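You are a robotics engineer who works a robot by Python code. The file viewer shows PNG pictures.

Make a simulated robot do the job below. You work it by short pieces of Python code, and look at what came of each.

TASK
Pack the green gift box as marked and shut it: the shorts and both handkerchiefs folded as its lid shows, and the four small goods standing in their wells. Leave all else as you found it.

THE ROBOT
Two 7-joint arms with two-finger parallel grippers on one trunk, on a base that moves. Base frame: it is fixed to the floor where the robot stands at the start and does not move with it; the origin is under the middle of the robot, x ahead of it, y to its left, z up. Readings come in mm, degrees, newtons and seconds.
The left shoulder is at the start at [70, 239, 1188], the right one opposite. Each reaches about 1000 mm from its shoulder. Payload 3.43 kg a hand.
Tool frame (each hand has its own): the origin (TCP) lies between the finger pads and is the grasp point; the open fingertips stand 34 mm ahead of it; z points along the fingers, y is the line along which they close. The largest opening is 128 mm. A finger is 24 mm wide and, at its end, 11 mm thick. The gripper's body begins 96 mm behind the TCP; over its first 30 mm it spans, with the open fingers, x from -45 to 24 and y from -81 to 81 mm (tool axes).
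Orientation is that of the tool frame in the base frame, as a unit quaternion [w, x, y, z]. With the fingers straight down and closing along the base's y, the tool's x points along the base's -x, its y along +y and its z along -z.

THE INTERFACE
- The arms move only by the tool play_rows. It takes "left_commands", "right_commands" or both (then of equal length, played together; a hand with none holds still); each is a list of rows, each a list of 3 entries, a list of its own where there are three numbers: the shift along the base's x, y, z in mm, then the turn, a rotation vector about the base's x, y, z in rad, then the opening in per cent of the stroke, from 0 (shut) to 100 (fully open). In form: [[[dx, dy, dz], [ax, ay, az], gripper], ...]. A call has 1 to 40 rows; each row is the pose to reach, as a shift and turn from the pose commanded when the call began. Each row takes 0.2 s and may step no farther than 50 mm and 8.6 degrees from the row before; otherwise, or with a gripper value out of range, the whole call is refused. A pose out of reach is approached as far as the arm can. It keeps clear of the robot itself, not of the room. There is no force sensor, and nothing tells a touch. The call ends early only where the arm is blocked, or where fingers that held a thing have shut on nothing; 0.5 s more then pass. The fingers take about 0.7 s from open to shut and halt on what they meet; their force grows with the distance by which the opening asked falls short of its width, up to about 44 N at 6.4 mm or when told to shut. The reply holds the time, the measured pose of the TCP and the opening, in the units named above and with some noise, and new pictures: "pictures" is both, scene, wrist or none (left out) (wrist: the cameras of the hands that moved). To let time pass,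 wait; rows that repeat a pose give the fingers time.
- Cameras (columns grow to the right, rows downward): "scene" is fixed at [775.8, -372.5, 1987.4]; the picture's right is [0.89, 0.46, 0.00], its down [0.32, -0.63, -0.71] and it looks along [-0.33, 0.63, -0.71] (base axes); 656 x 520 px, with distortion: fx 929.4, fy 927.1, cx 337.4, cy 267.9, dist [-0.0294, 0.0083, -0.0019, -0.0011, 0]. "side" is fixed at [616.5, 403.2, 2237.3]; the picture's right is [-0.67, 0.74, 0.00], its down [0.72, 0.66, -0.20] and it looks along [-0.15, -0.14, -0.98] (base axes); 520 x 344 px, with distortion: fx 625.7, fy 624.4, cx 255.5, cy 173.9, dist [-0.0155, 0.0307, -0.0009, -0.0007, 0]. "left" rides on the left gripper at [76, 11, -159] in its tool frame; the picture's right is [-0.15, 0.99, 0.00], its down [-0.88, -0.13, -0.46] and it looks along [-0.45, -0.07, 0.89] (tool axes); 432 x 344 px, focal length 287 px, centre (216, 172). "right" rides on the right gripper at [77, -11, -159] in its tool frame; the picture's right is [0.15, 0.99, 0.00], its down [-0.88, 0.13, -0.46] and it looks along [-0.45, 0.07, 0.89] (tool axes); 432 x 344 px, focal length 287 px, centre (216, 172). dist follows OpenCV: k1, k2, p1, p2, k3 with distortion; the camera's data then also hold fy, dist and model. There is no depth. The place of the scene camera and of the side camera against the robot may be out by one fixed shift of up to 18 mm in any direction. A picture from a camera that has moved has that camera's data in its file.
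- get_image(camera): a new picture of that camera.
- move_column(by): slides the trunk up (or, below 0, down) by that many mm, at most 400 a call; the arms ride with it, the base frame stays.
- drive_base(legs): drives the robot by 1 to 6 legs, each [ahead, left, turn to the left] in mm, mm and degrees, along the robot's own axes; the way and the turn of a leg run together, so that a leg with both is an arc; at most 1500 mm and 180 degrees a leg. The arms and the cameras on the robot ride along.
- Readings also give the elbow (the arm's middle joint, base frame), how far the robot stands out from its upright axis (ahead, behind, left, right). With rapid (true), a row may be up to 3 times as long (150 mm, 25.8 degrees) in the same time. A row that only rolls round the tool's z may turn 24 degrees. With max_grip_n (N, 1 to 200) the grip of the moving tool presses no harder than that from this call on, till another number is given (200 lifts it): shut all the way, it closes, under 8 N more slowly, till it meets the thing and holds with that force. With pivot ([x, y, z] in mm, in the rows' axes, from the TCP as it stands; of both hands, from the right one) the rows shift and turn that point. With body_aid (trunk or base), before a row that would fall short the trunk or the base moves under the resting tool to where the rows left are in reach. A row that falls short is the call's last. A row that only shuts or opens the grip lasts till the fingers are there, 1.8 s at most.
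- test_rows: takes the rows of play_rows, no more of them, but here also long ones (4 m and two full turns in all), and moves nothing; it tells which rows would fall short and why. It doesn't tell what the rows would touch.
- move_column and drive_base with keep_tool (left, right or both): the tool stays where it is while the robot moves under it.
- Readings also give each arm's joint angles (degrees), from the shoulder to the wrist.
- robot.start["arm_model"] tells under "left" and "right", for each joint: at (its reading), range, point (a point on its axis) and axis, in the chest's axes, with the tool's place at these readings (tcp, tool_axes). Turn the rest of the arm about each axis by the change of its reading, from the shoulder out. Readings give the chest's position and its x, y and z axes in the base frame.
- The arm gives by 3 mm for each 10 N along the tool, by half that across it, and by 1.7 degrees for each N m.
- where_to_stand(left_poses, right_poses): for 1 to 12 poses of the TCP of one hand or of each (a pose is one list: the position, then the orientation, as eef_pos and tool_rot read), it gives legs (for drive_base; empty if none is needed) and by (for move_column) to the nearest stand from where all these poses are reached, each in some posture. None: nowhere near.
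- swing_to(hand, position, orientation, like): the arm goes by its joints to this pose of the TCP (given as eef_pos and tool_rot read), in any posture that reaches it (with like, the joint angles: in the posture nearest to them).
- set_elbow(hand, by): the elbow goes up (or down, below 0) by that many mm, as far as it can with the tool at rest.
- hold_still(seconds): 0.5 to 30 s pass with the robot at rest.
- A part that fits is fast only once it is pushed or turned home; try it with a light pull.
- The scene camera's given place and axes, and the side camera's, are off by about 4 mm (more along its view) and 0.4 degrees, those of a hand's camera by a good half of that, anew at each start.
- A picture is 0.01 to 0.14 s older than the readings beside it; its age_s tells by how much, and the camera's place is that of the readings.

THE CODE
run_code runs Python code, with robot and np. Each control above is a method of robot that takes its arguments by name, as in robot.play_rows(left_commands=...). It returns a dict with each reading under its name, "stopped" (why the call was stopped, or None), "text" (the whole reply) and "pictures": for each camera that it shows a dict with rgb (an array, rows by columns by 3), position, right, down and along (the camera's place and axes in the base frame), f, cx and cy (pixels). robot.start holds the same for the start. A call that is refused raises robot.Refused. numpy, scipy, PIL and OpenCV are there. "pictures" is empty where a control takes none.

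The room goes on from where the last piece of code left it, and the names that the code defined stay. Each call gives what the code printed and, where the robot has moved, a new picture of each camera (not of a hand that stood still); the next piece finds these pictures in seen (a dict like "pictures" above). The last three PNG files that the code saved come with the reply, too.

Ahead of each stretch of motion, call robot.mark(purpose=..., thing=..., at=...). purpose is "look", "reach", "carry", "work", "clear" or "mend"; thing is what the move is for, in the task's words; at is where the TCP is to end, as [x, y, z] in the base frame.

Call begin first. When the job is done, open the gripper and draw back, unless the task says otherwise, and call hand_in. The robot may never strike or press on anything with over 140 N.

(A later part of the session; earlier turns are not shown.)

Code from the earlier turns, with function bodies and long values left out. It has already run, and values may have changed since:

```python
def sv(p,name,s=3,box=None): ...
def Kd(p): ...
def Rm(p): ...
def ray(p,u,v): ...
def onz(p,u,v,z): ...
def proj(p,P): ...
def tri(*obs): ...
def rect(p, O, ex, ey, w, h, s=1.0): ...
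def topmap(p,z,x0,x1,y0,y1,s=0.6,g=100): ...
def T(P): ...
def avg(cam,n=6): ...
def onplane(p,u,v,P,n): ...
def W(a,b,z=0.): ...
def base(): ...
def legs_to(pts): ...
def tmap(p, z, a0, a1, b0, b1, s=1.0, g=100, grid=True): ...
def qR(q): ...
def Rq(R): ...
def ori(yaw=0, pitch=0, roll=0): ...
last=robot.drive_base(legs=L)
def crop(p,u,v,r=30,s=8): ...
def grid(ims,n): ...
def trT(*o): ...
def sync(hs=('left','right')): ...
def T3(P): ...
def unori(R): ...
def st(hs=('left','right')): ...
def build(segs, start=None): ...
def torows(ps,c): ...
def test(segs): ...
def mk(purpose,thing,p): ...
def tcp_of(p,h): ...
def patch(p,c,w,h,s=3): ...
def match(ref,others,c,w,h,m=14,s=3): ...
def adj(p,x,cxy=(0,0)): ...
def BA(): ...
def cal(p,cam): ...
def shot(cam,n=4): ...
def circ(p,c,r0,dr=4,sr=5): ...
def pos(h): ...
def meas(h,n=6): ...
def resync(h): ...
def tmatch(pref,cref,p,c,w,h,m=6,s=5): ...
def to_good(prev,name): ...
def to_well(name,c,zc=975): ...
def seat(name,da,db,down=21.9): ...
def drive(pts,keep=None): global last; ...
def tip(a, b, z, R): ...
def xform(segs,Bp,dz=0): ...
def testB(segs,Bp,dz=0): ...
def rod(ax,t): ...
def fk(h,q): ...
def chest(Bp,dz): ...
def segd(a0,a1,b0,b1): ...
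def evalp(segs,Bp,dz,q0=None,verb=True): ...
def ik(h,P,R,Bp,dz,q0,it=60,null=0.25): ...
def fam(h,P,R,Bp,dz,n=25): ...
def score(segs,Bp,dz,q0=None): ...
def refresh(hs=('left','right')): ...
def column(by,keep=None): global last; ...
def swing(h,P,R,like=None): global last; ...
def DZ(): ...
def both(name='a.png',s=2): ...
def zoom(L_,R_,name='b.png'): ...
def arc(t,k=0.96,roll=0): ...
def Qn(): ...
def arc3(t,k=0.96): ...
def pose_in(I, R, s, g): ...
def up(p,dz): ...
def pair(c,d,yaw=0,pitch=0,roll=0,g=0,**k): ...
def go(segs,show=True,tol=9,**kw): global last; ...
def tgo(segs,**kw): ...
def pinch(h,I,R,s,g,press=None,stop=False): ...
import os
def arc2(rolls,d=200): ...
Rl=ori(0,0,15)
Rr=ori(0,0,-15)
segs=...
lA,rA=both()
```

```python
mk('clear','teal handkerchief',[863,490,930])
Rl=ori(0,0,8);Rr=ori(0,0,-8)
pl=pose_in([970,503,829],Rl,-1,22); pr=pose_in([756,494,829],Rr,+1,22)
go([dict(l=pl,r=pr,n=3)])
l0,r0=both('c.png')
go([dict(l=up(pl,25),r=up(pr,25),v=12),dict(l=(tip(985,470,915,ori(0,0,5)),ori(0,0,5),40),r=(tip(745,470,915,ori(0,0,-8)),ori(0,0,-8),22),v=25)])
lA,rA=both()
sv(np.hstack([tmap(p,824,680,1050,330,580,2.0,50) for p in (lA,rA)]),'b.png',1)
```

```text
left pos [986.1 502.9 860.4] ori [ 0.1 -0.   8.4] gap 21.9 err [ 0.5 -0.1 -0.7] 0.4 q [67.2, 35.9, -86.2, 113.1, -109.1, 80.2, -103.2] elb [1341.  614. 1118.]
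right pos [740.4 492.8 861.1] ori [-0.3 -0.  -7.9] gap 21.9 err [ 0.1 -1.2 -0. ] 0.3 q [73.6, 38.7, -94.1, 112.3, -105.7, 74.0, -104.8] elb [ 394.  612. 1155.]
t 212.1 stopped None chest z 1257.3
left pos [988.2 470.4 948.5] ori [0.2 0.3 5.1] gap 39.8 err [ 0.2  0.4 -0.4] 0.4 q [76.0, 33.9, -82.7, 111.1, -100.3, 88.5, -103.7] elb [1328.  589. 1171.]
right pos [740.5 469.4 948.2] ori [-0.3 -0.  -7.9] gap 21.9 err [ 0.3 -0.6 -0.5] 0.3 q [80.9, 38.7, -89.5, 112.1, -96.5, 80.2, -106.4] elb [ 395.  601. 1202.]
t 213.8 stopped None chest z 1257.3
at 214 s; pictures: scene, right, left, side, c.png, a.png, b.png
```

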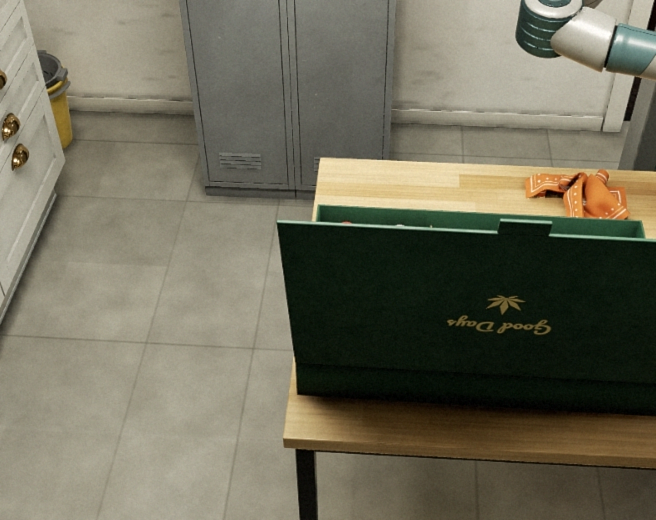

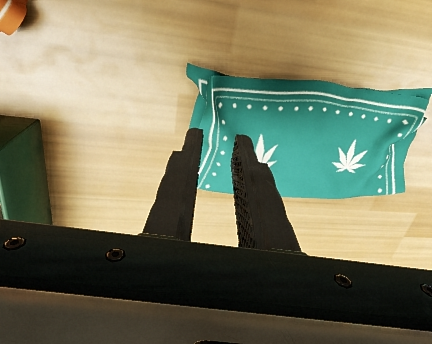

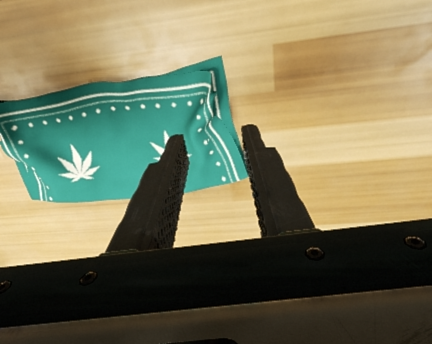

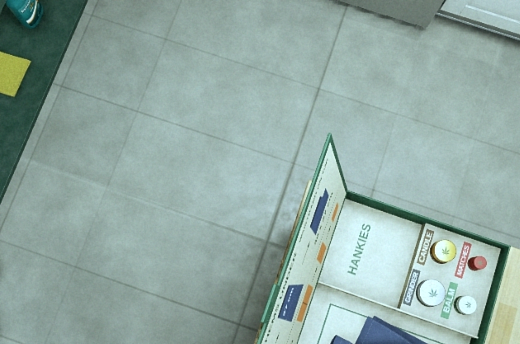

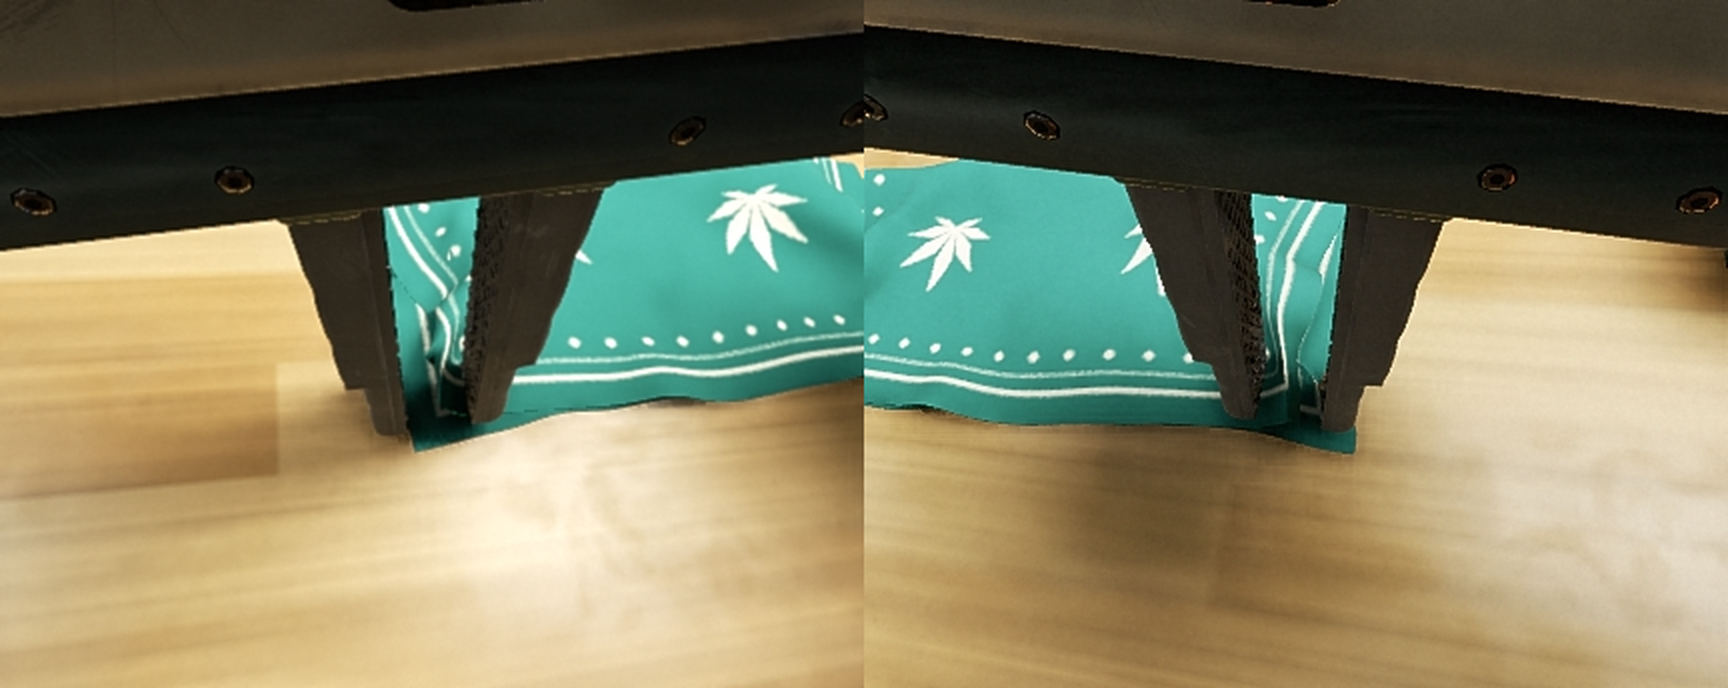

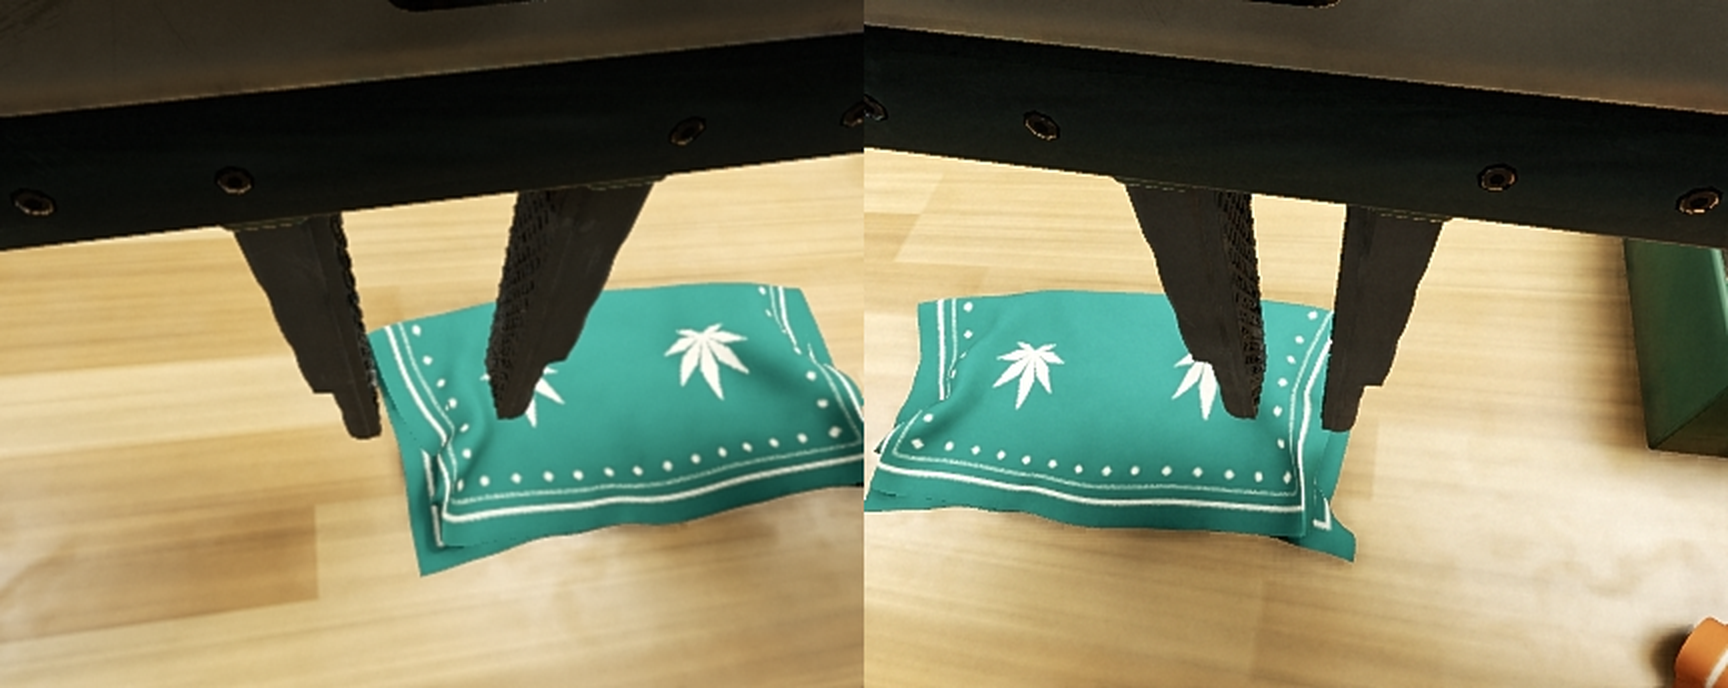

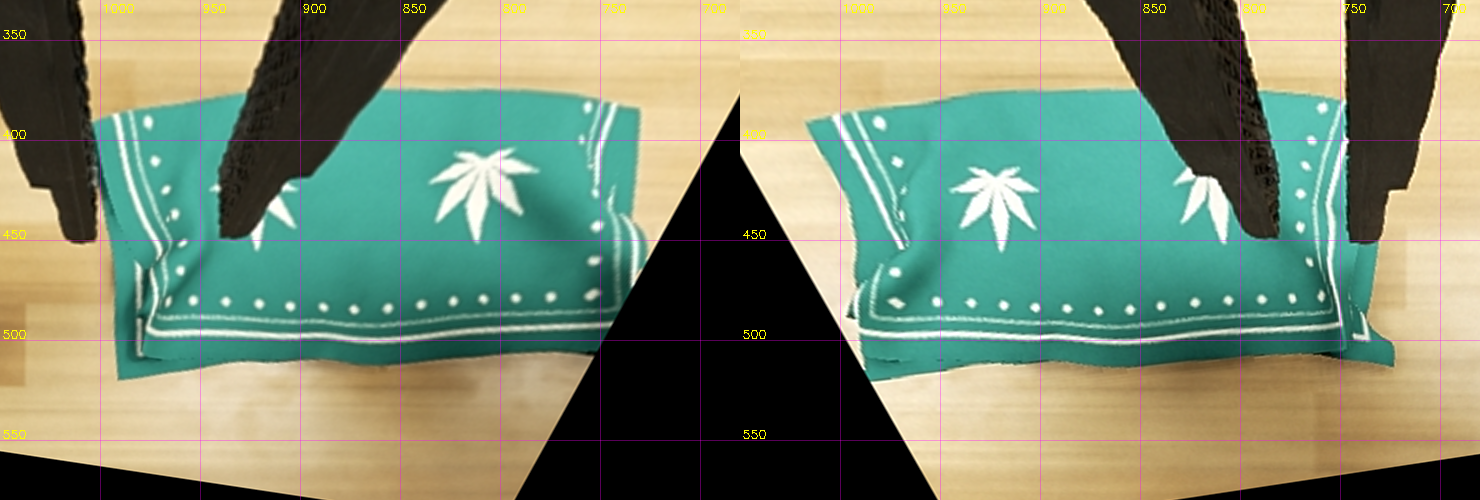

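```python
I=np.array([766,447,820.0]); R2=ori(0,0,-2.2)
p0=pose_in(I,R2,+1,44)
mk('reach','teal handkerchief',p0[0])
go([dict(r=up(p0,22),v=28)])
lA,rA=both('c.png')
sv(np.hstack([tmap(p,823,680,830,360,540,4.0,50) for p in (lA,rA)]),'b.png',1)
zoom(lA,rA,'a.png')
```

```text
right pos [743.  445.7 873.8] ori [-0.2 -0.3 -2.1] gap 43.9 err [ 0.3 -1.3 -1.3] 0.4 q [77.2, 33.1, -94.8, 103.1, -102.5, 79.1, -108.4] elb [ 430.  584. 1172.]
t 214.8 stopped None chest z 1257.7
at 215 s; pictures: scene, right, side, c.png, b.png, a.png
```

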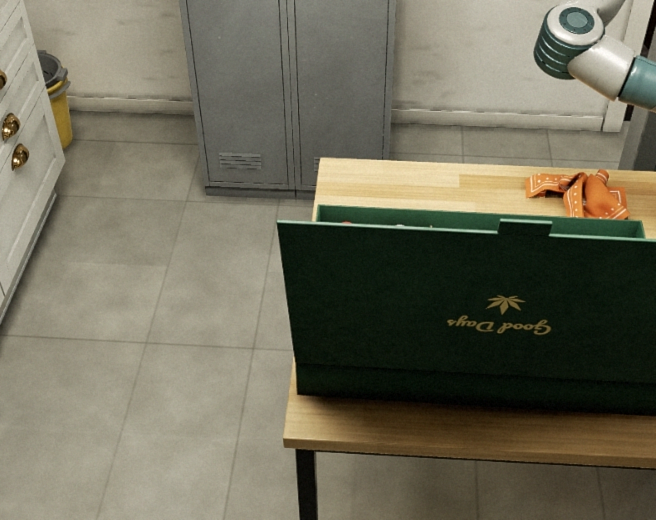

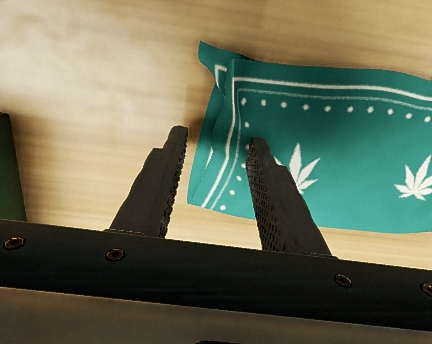

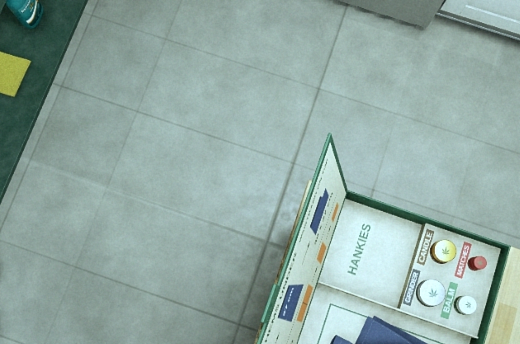

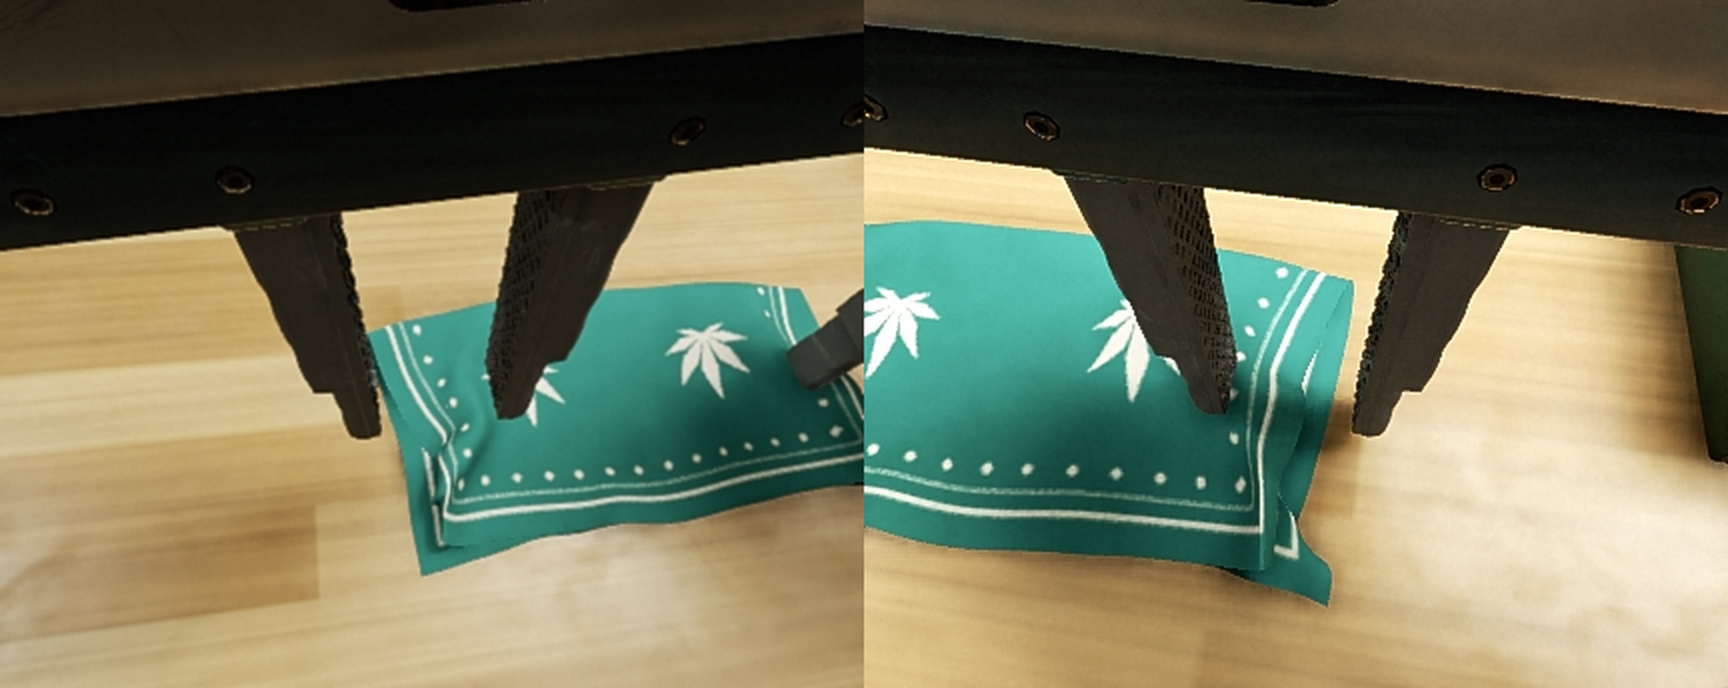

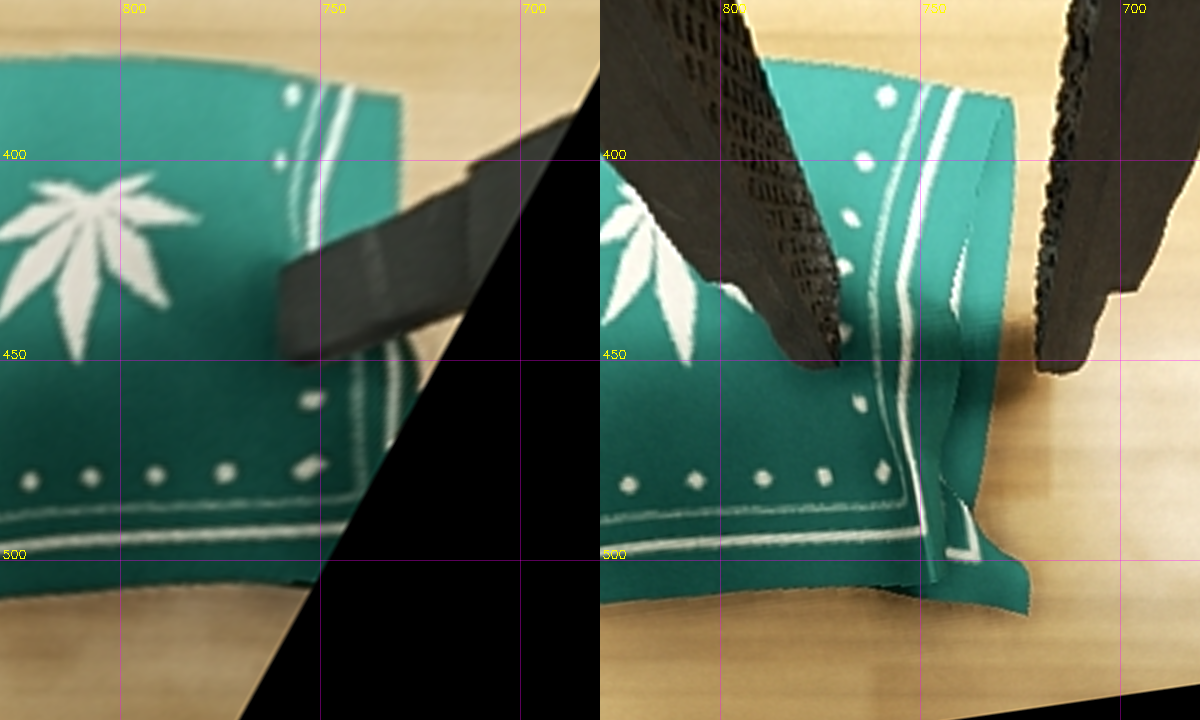

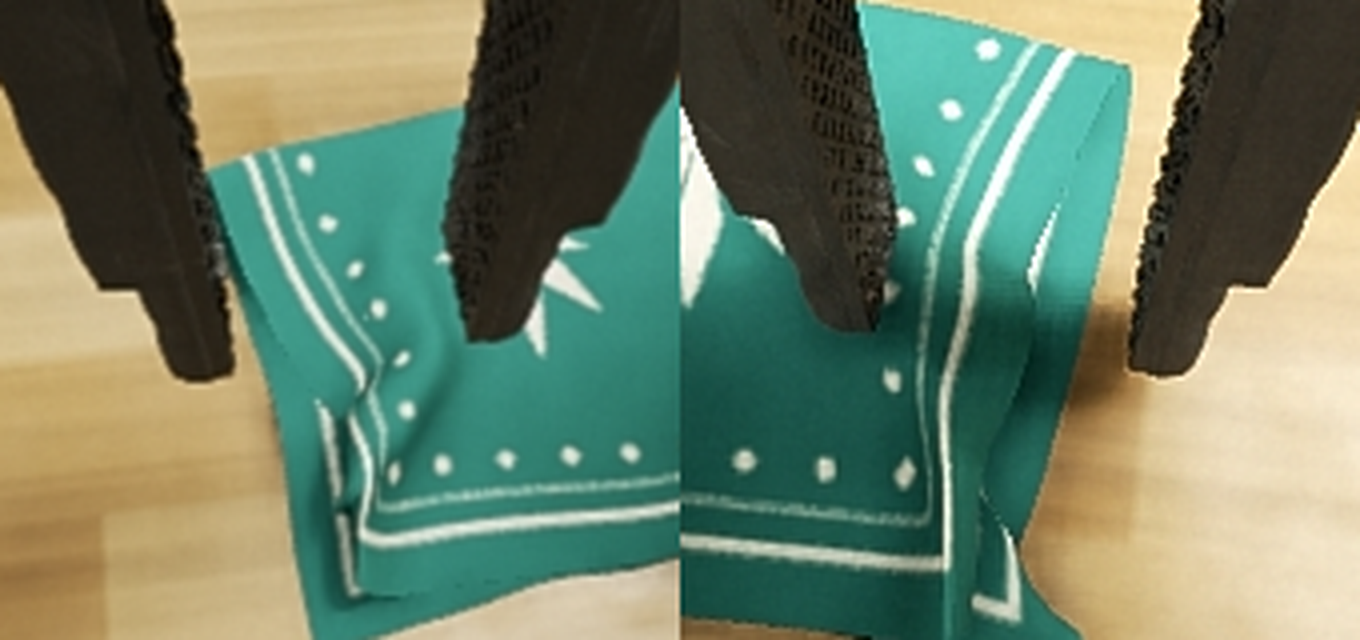

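```python
I=np.array([768,446,820.0])
p0=pose_in(I,ori(0,0,-2.2),+1,46)
go([dict(r=up(p0,8),v=14),dict(r=p0,v=5)])
r0=shot('right',1)
go([dict(r=pose_in(I,ori(0,0,-2.7),+1,32),n=2),dict(r=pose_in(I,ori(0,0,-3.3),+1,22),n=2)])
r1=shot('right',1); l1=shot('left',1)
zoom(r0,r1,'a.png')
sv(l1['rgb'][60:220,0:170][::-1,::-1],'b.png',4)
```

```text
right pos [743.6 445.  855. ] ori [-0.3 -0.2 -2. ] gap 46.9 err [-0.2 -1.   1.9] 0.4 q [75.7, 32.6, -95.5, 101.6, -104.1, 77.9, -108.8] elb [ 434.  585. 1161.]
t 216.1 stopped None chest z 1257.8
right pos [753.1 444.  854.9] ori [-0.4 -0.  -2.7] gap 21.2 err [-2.  -2.   1.6] 0.7 q [75.4, 31.8, -95.1, 101.4, -104.2, 77.4, -108.2] elb [ 439.  583. 1159.]
t 217.1 stopped None chest z 1257.7
at 217 s; pictures: scene, right, side, a.png, b.png
```

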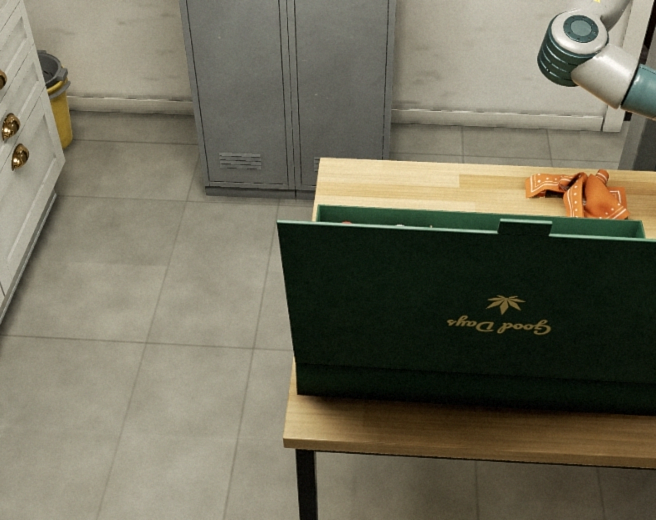

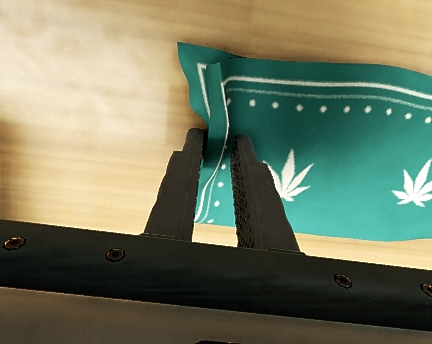

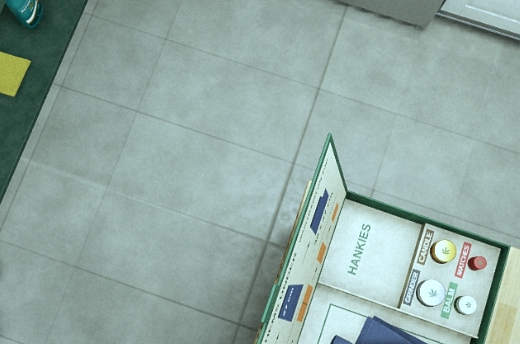

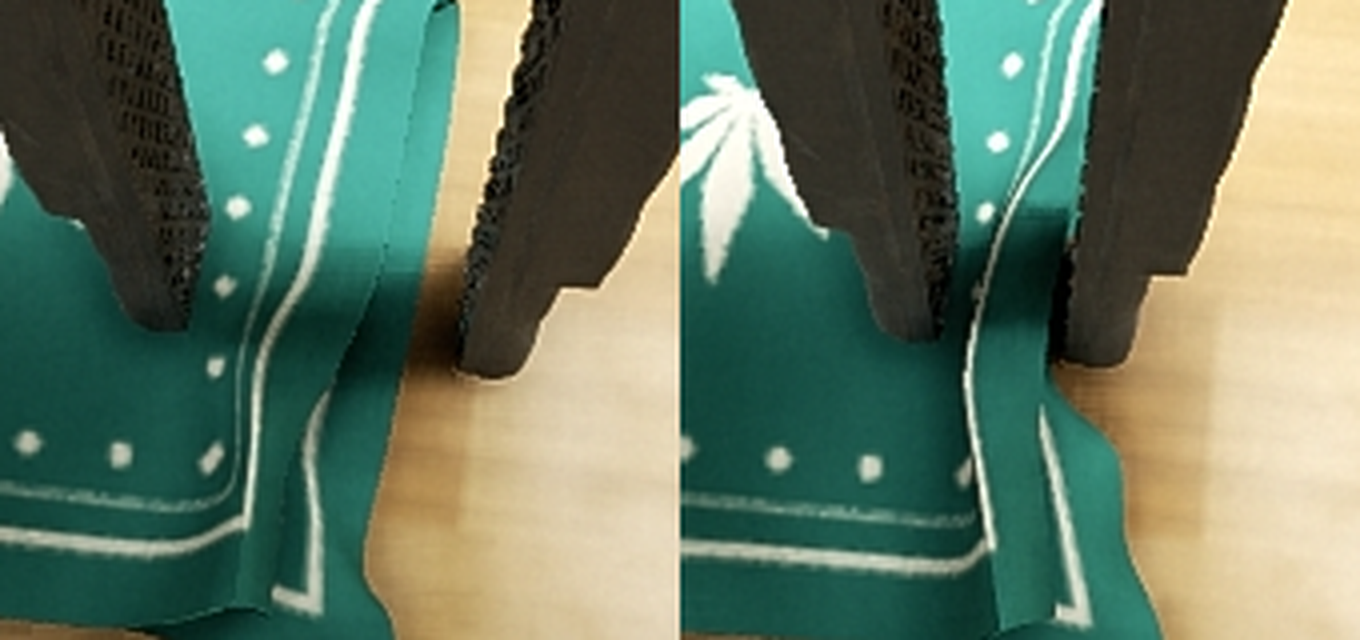

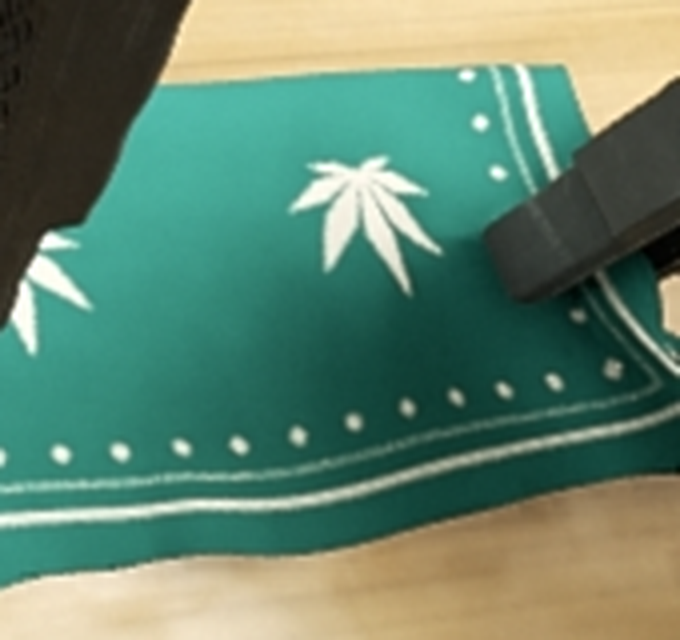

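```python
R4=ori(0,0,-3.8)
p_=pose_in(I,R4,+1,4)
go([dict(r=pose_in(I,R4,+1,7),n=2),dict(r=(p_[0],R4,0))])
r0=shot('right',1)
mk('carry','teal handkerchief',[790,446,900])
R0=ori(0,0,-8)
go([dict(r=(tip(772,446,865,R0),R0,0),v=15)])
r1=shot('right',1); l1=shot('left',1)
zoom(r0,r1,'a.png')
both('b.png')
```

```text
right pos [762.8 444.4 855. ] ori [-0.4 -0.  -3.6] gap 8.1 err [-0.9 -1.6  1.2] 0.5 q [75.2, 31.1, -94.8, 101.2, -104.2, 77.0, -107.8] elb [ 444.  582. 1157.]
t 217.9 stopped None chest z 1257.7
right pos [767.3 445.3 898.1] ori [-0.5 -0.3 -7.9] gap 7.8 err [ 0.  -0.7 -0.6] 0.5 q [77.2, 33.5, -91.4, 104.2, -99.8, 76.9, -108.5] elb [ 427.  586. 1174.]
t 219.3 stopped None chest z 1257.7
at 220 s; pictures: scene, right, side, a.png, b.png
```

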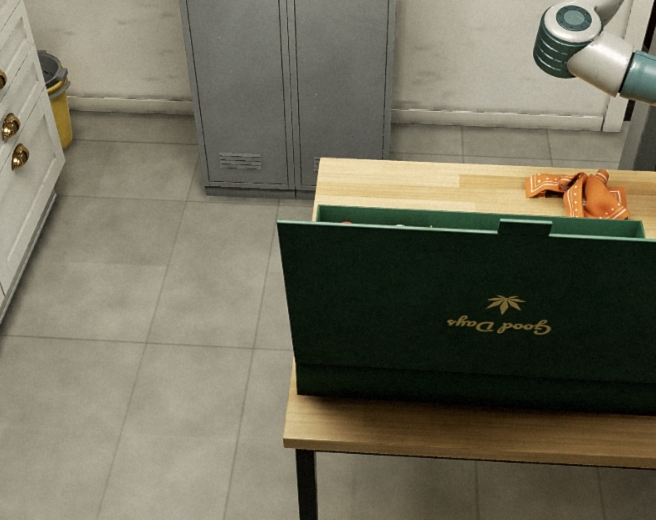

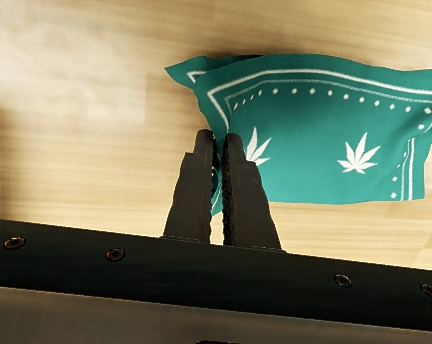

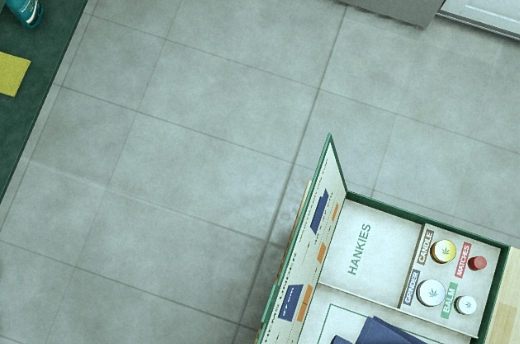

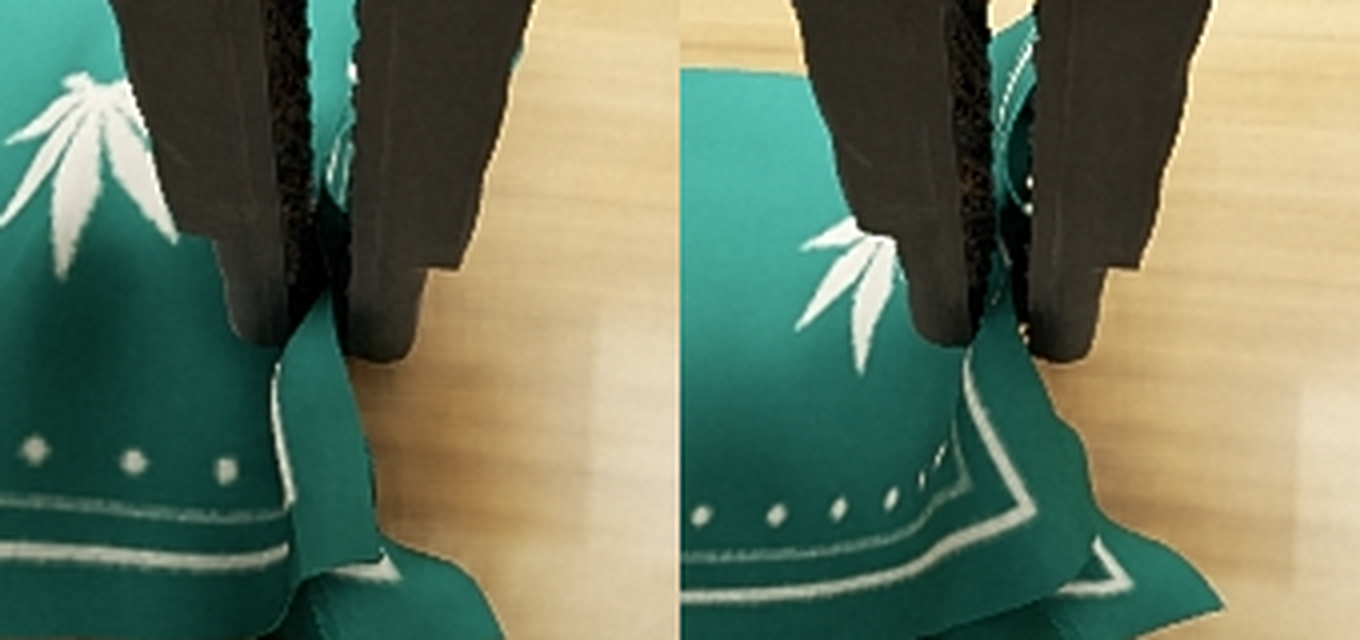

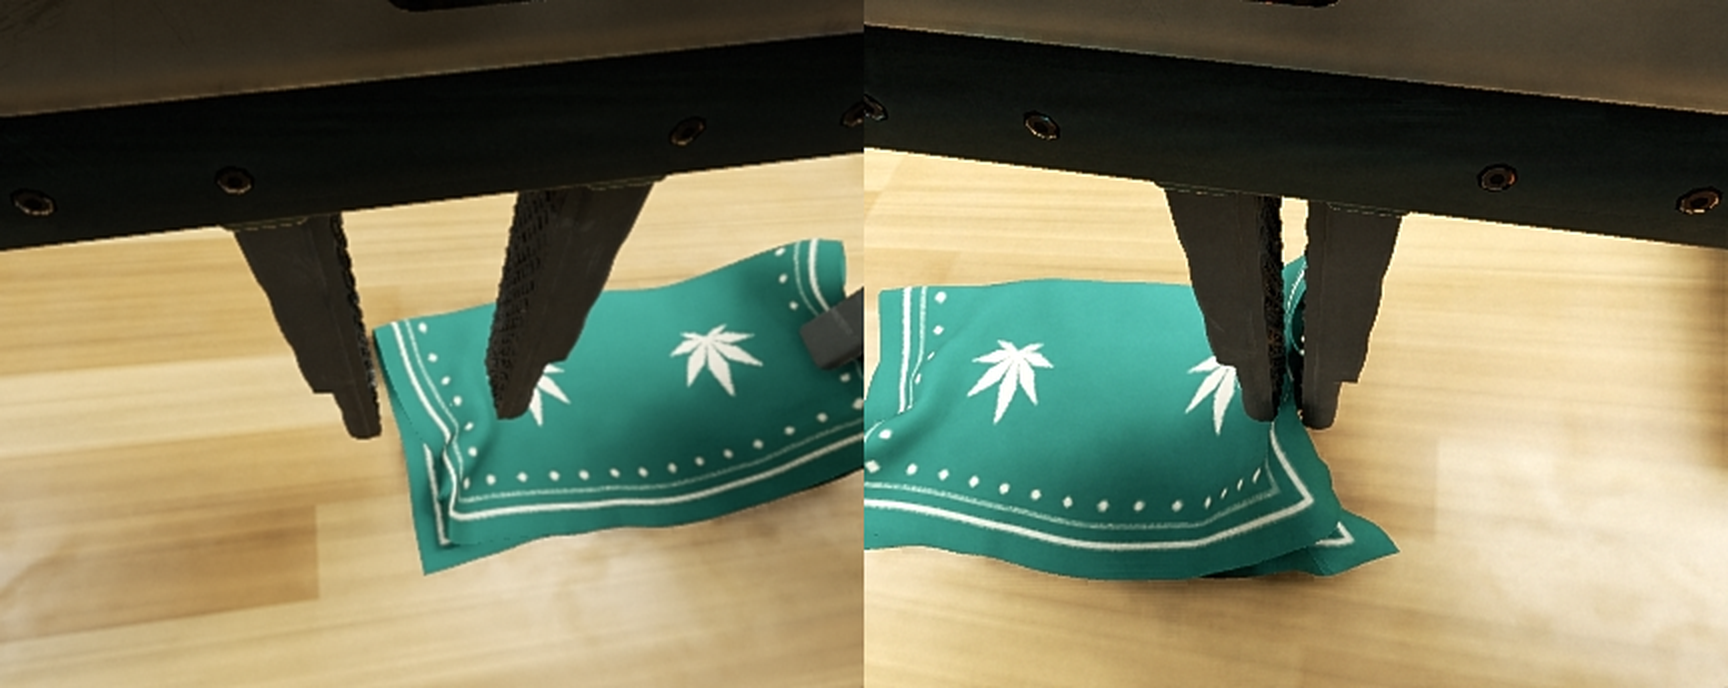

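```python
print(base(),DZ())
print({k:last[k] for k in last if 'stand' in k or 'ahead' in k or 'foot' in k})
print(last['text'][:1500])
```

```text
(np.float64(875.7), np.float64(1022.4), np.float64(-89.8)) 70.40000000000009
{'stands out': [630.0, 300.0, 520.0, 520.0]}
time_s: 219.3
left_eef_pos: [1039.9, 1146.2, 948.2]
left_tool_rot: [-0.022, 0.545, 0.837, -0.038]
left_finger_gap: 39.8
left_joint angles: [76.0, 33.9, -82.8, 111.2, -100.4, 88.5, -103.7]
left_elbow: [1303.0, 1391.0, 1171.9]
right_eef_pos: [847.6, 1034.2, 898.1]
right_tool_rot: [0.036, 0.549, 0.833, 0.059]
right_finger_gap: 7.8
right_joint angles: [77.2, 33.5, -91.4, 104.2, -99.8, 76.9, -108.5]
right_elbow: [480.0, 1026.0, 1174.0]
right joints allow a turn about the tool's z of: [290.0, -60.0]
trunk travel left (down, up): [-738.0, 202.0]
robot x, y, heading: [714.9, 1606.2, -66.1]
stands out: [630.0, 300.0, 520.0, 520.0]
chest position: [717.7, 1600.7, 1257.7]
chest axes: [[0.4026, -0.9154, -0.0043], [0.9154, 0.4026, 0.0001], [0.0017, -0.004, 1.0]]
at 220 s; pictures: none, as the robot has not moved
```

```python
def S(h,a,b,z,yaw=0,pitch=0,roll=0,g=None,**k):
    R=ori(yaw,pitch,roll); return {h:(tip(a,b,z,R),R,g),**k}
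path=[S('r',300,330,1165,0,10,0),S('r',45,180,1150,0,10,0),S('r',40,180,1060,0,5,0),S('r',190,180,935,0,0,10),S('r',130,180,920,0,0,-5),S('r',70,180,832,0,0,-10)]
for Bp in [(500,900,-90),(500,960,-90),(500,1030,-90),(450,1000,-90),(420,950,-90),(480,1000,-100),(540,1030,-100)]:
    for dz in (70,):
        print(Bp,dz,score(path,Bp,dz,Qn())); testB(path,Bp,0)
```

```text
(500, 900, -90) 70 ((1, 'r7'), 999)
(500, 900, -90) 0 26 rows: every row is in reach
(500, 960, -90) 70 ((-37, 'r7'), 999)
(500, 960, -90) 0 26 rows: right hand would fall short: row 25, 26 (row 25: joint 7 at its end (1 is at the shoulder); short by 27.0 mm and 1.0 degrees; another posture of the arm reaches the last pose; with body_aid the robot looks for a place from which the rows are in reach)
(500, 1030, -90) 70 ((-125, 'r4'), 999)
(500, 1030, -90) 0 27 rows: right hand would fall short: row 14, 15, 16, 17, 18, 19, 20, 21, 22, 23, 24, 25, 26, 27 (row 14: joint 7 at its end (1 is at the shoulder); short by 4.0 mm and 0.0 degrees; no clear posture reaches the last pose from here; it does with the base 200.0 mm ahead and 0.0 to the left; with body_aid the robot looks for a place from which the rows are in reach)
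(450, 1000, -90) 70 ((-42, 'r7'), 999)
(450, 1000, -90) 0 26 rows: right hand would fall short: row 24, 25, 26 (row 24: joint 7 at its end (1 is at the shoulder); short by 33.0 mm and 2.0 degrees; no clear posture reaches the last pose from here; it does with the base 100.0 mm ahead and 0.0 to the left; it does with the tool turned by [-27.0, -12.0, -5.0] degrees about the base axes; with body_aid the robot looks for a place from which the rows are in reach)
(420, 950, -90) 70 ((2, 'r7'), 999)
(420, 950, -90) 0 26 rows: every row is in reach
(480, 1000, -100) 70 ((-77, 'r7'), 999)
(480, 1000, -100) 0 27 rows: right hand would fall short: row 14, 15, 16, 17, 18, 19, 20, 21, 22, 23, 24, 25, 26, 27 (row 14: joint 7 at its end (1 is at the shoulder); short by 5.0 mm and 0.0 degrees; no clear posture reaches the last pose from here; it does with the base 200.0 mm ahead and 0.0 to the left; with body_aid the robot looks for a place from which the rows are in reach)
(540, 1030, -100) 70 ((-118, 'r7'), 999)
(540, 1030, -100) 0 27 rows: right hand would fall short: row 13, 14, 15, 16, 17, 18, 19, 20, 21, 22, 23, 24, 25, 26, 27 (row 13: joint 7 at its end (1 is at the shoulder); short by 27.0 mm and 0.0 degrees; no clear posture reaches the last pose from here; it does with the base 200.0 mm ahead and 0.0 to the left; with body_aid the robot looks for a place from which the rows are in reach)
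at 220 s; pictures: scene, side
```

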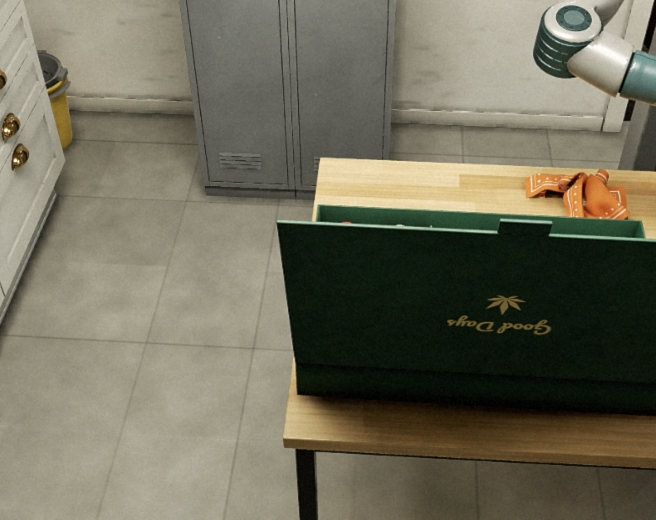

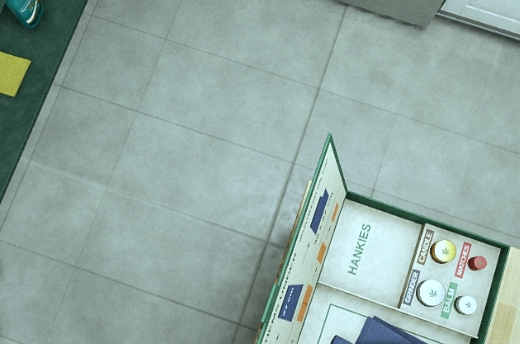

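```python
print(robot.start.get('stands out'))
for Bp in [(420,900,-90),(440,920,-90),(400,930,-90),(380,930,-90),(440,920,-85),(420,930,-85)]:
    for dz in (70,0):
        print(Bp,dz,score(path,Bp,dz,Qn()))
evalp(path,(420,920,-90),70,Qn())
import json
print(open('now.json').read()[:600])
print(os.listdir('pics')[:20],len(os.listdir('pics')))
```

```text
[500.0, 300.0, 630.0, 360.0]
(420, 900, -90) 70 ((13, 'r7'), 999)
(420, 900, -90) 0 ((15, 'r7'), 999)
(440, 920, -90) 70 ((6, 'r7'), 999)
(440, 920, -90) 0 ((9, 'r7'), 999)
(400, 930, -90) 70 ((10, 'r7'), 999)
(400, 930, -90) 0 ((13, 'r7'), 999)
(380, 930, -90) 70 ((12, 'r7'), 999)
(380, 930, -90) 0 ((15, 'r7'), 999)
(440, 920, -85) 70 ((9, 'r7'), 999)
(440, 920, -85) 0 ((12, 'r7'), 999)
(420, 930, -85) 70 ((10, 'r7'), 999)
(420, 930, -85) 0 ((13, 'r7'), 999)
    r e0 m28(j6) elb[-14, 502, 1419]
    r e0 m21(j7) elb[-90, 531, 1357]
    r e0 m19(j7) elb[-86, 517, 1311]
    r e0 m29(j6) elb[35, 445, 1262]
    r e0 m23(j7) elb[-40, 482, 1228]
    r e0 m9(j7) elb[-55, 502, 1167]
{"scene": "pics/458_scene", "right": "pics/458_right", "left": "pics/458_left", "side": "pics/458_side"}
['294_right.json', '147_right.json', '171_side.png', '222_right.json', '136_right.png', '001_scene.png', '312_left.png', '021_right.json', '438_right.json', '090_right.png', '014_left.png', '257_scene.png', '265_left.png', '137_side.png', '371_left.png', '139_right.png', '282_side.json', '229_right.json', '450_side.json', '252_side.png'] 1088
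at 220 s; pictures: none, as the robot has not moved
```

```python
import glob
from PIL import Image
best=[]
for f in glob.glob('pics/*_left.json')+glob.glob('pics/*_right.json'):
    j=json.load(open(f))
    try:
        C=np.array(j['position']); ok=0
        for P in [W(60,62,960),W(540,62,960),W(60,10,1200),W(540,10,1200),W(300,40,1080)]:
            v=np.array(P)-C; zz=v@np.array(j['along'])
            if zz<=0: continue
            u=216+287*(v@np.array(j['right']))/zz; w=172+287*(v@np.array(j['down']))/zz
            ok+= (0<u<432 and 0<w<230)
        if ok>=4: best.append((ok,round(np.linalg.norm(np.array(W(300,40,1080))-C)),f))
    except Exception as e: print(f,e,list(j)); break
best.sort(key=lambda x:(-x[0],x[1])); print(best[:10])
ims=[np.array(Image.open(b[2].replace('.json','.png')).convert('RGB')) for b in best[:2]]
if ims: sv(np.hstack([i[::-1,::-1] for i in ims]),'a.png',2)
```

```text
[(np.int64(5), 540, 'pics/061_right.json'), (np.int64(5), 540, 'pics/058_right.json'), (np.int64(5), 540, 'pics/059_right.json'), (np.int64(5), 540, 'pics/062_right.json'), (np.int64(5), 540, 'pics/063_right.json'), (np.int64(5), 540, 'pics/064_right.json'), (np.int64(5), 540, 'pics/060_right.json'), (np.int64(4), 520, 'pics/312_left.json'), (np.int64(4), 520, 'pics/304_left.json'), (np.int64(4), 520, 'pics/307_left.json')]
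at 220 s; pictures: a.png
```

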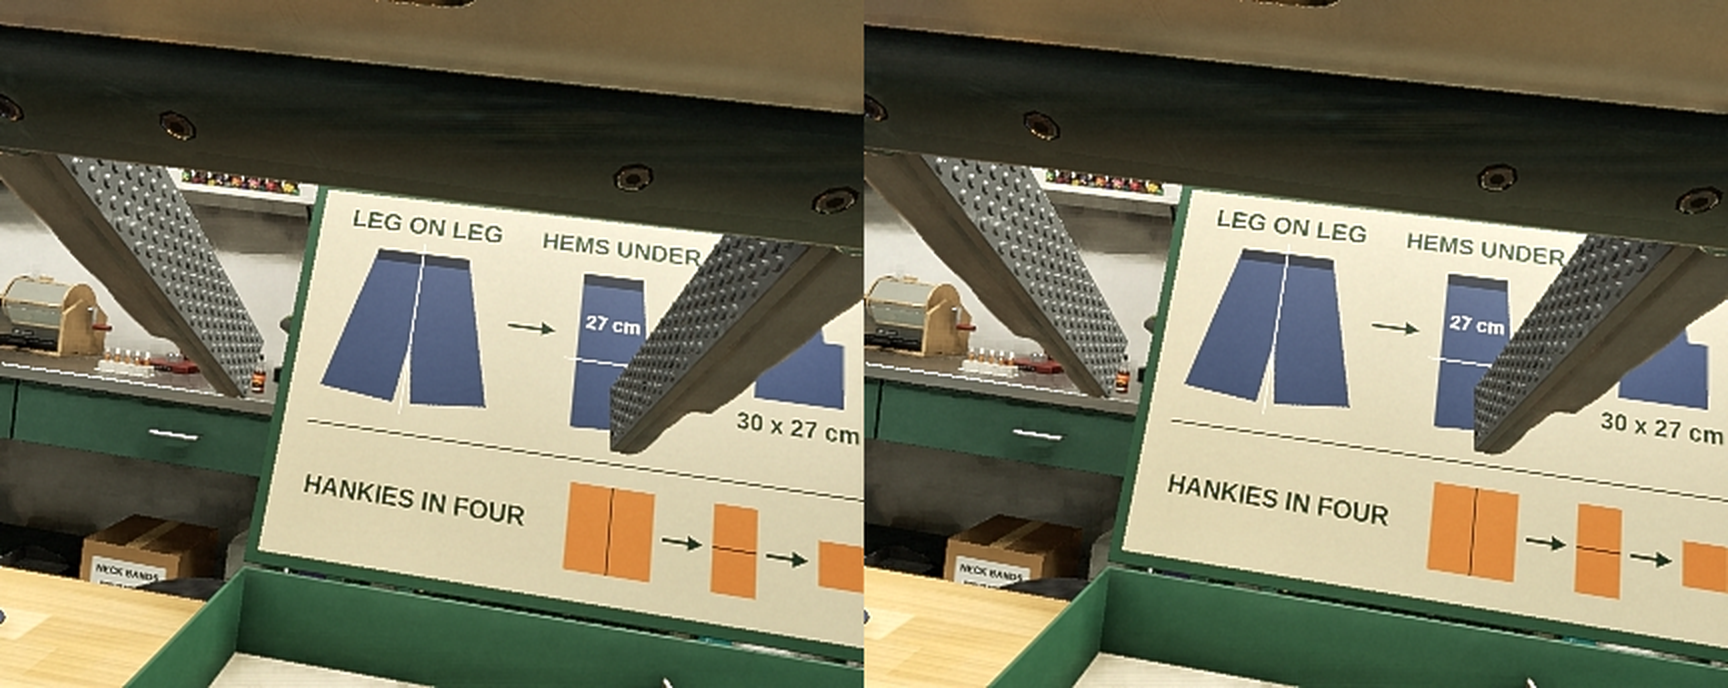

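```python
mk('carry','teal handkerchief',[770,446,1195])
segs=[{**S('r',815,446,940,0,0,-8,0),**S('l',1040,490,990,0,0,20,60),'v':28},
      {**S('r',835,446,1050,0,3,-3,0),**S('l',1090,520,1060,0,0,45,90),'v':30},
      {**S('r',800,446,1160,0,5,0,0),**S('l',1090,530,1090,0,0,60,90),'v':30}]
tgo(segs)
lA,rA=both()
```

```text
12 rows: every row is in reach
left pos [1119.8  529.9 1106. ] ori [ 0.2 -0.1 60.2] gap 89.9 err [ 0.4 -0.1 -1. ] 0.3 q [59.1, 72.6, -57.8, 116.1, -47.1, 59.3, -151.2] elb [1517.  811. 1194.]
right pos [ 801.1  447.5 1193.4] ori [-0.1  4.6 -0. ] gap 7.6 err [ 1.1 -1.4 -0.5] 0.4 q [103.4, 25.4, -81.1, 102.4, -79.6, 100.4, -101.3] elb [ 482.  563. 1356.]
t 223.5 stopped None chest z 1258.1
at 224 s; pictures: scene, right, left, side, a.png
```

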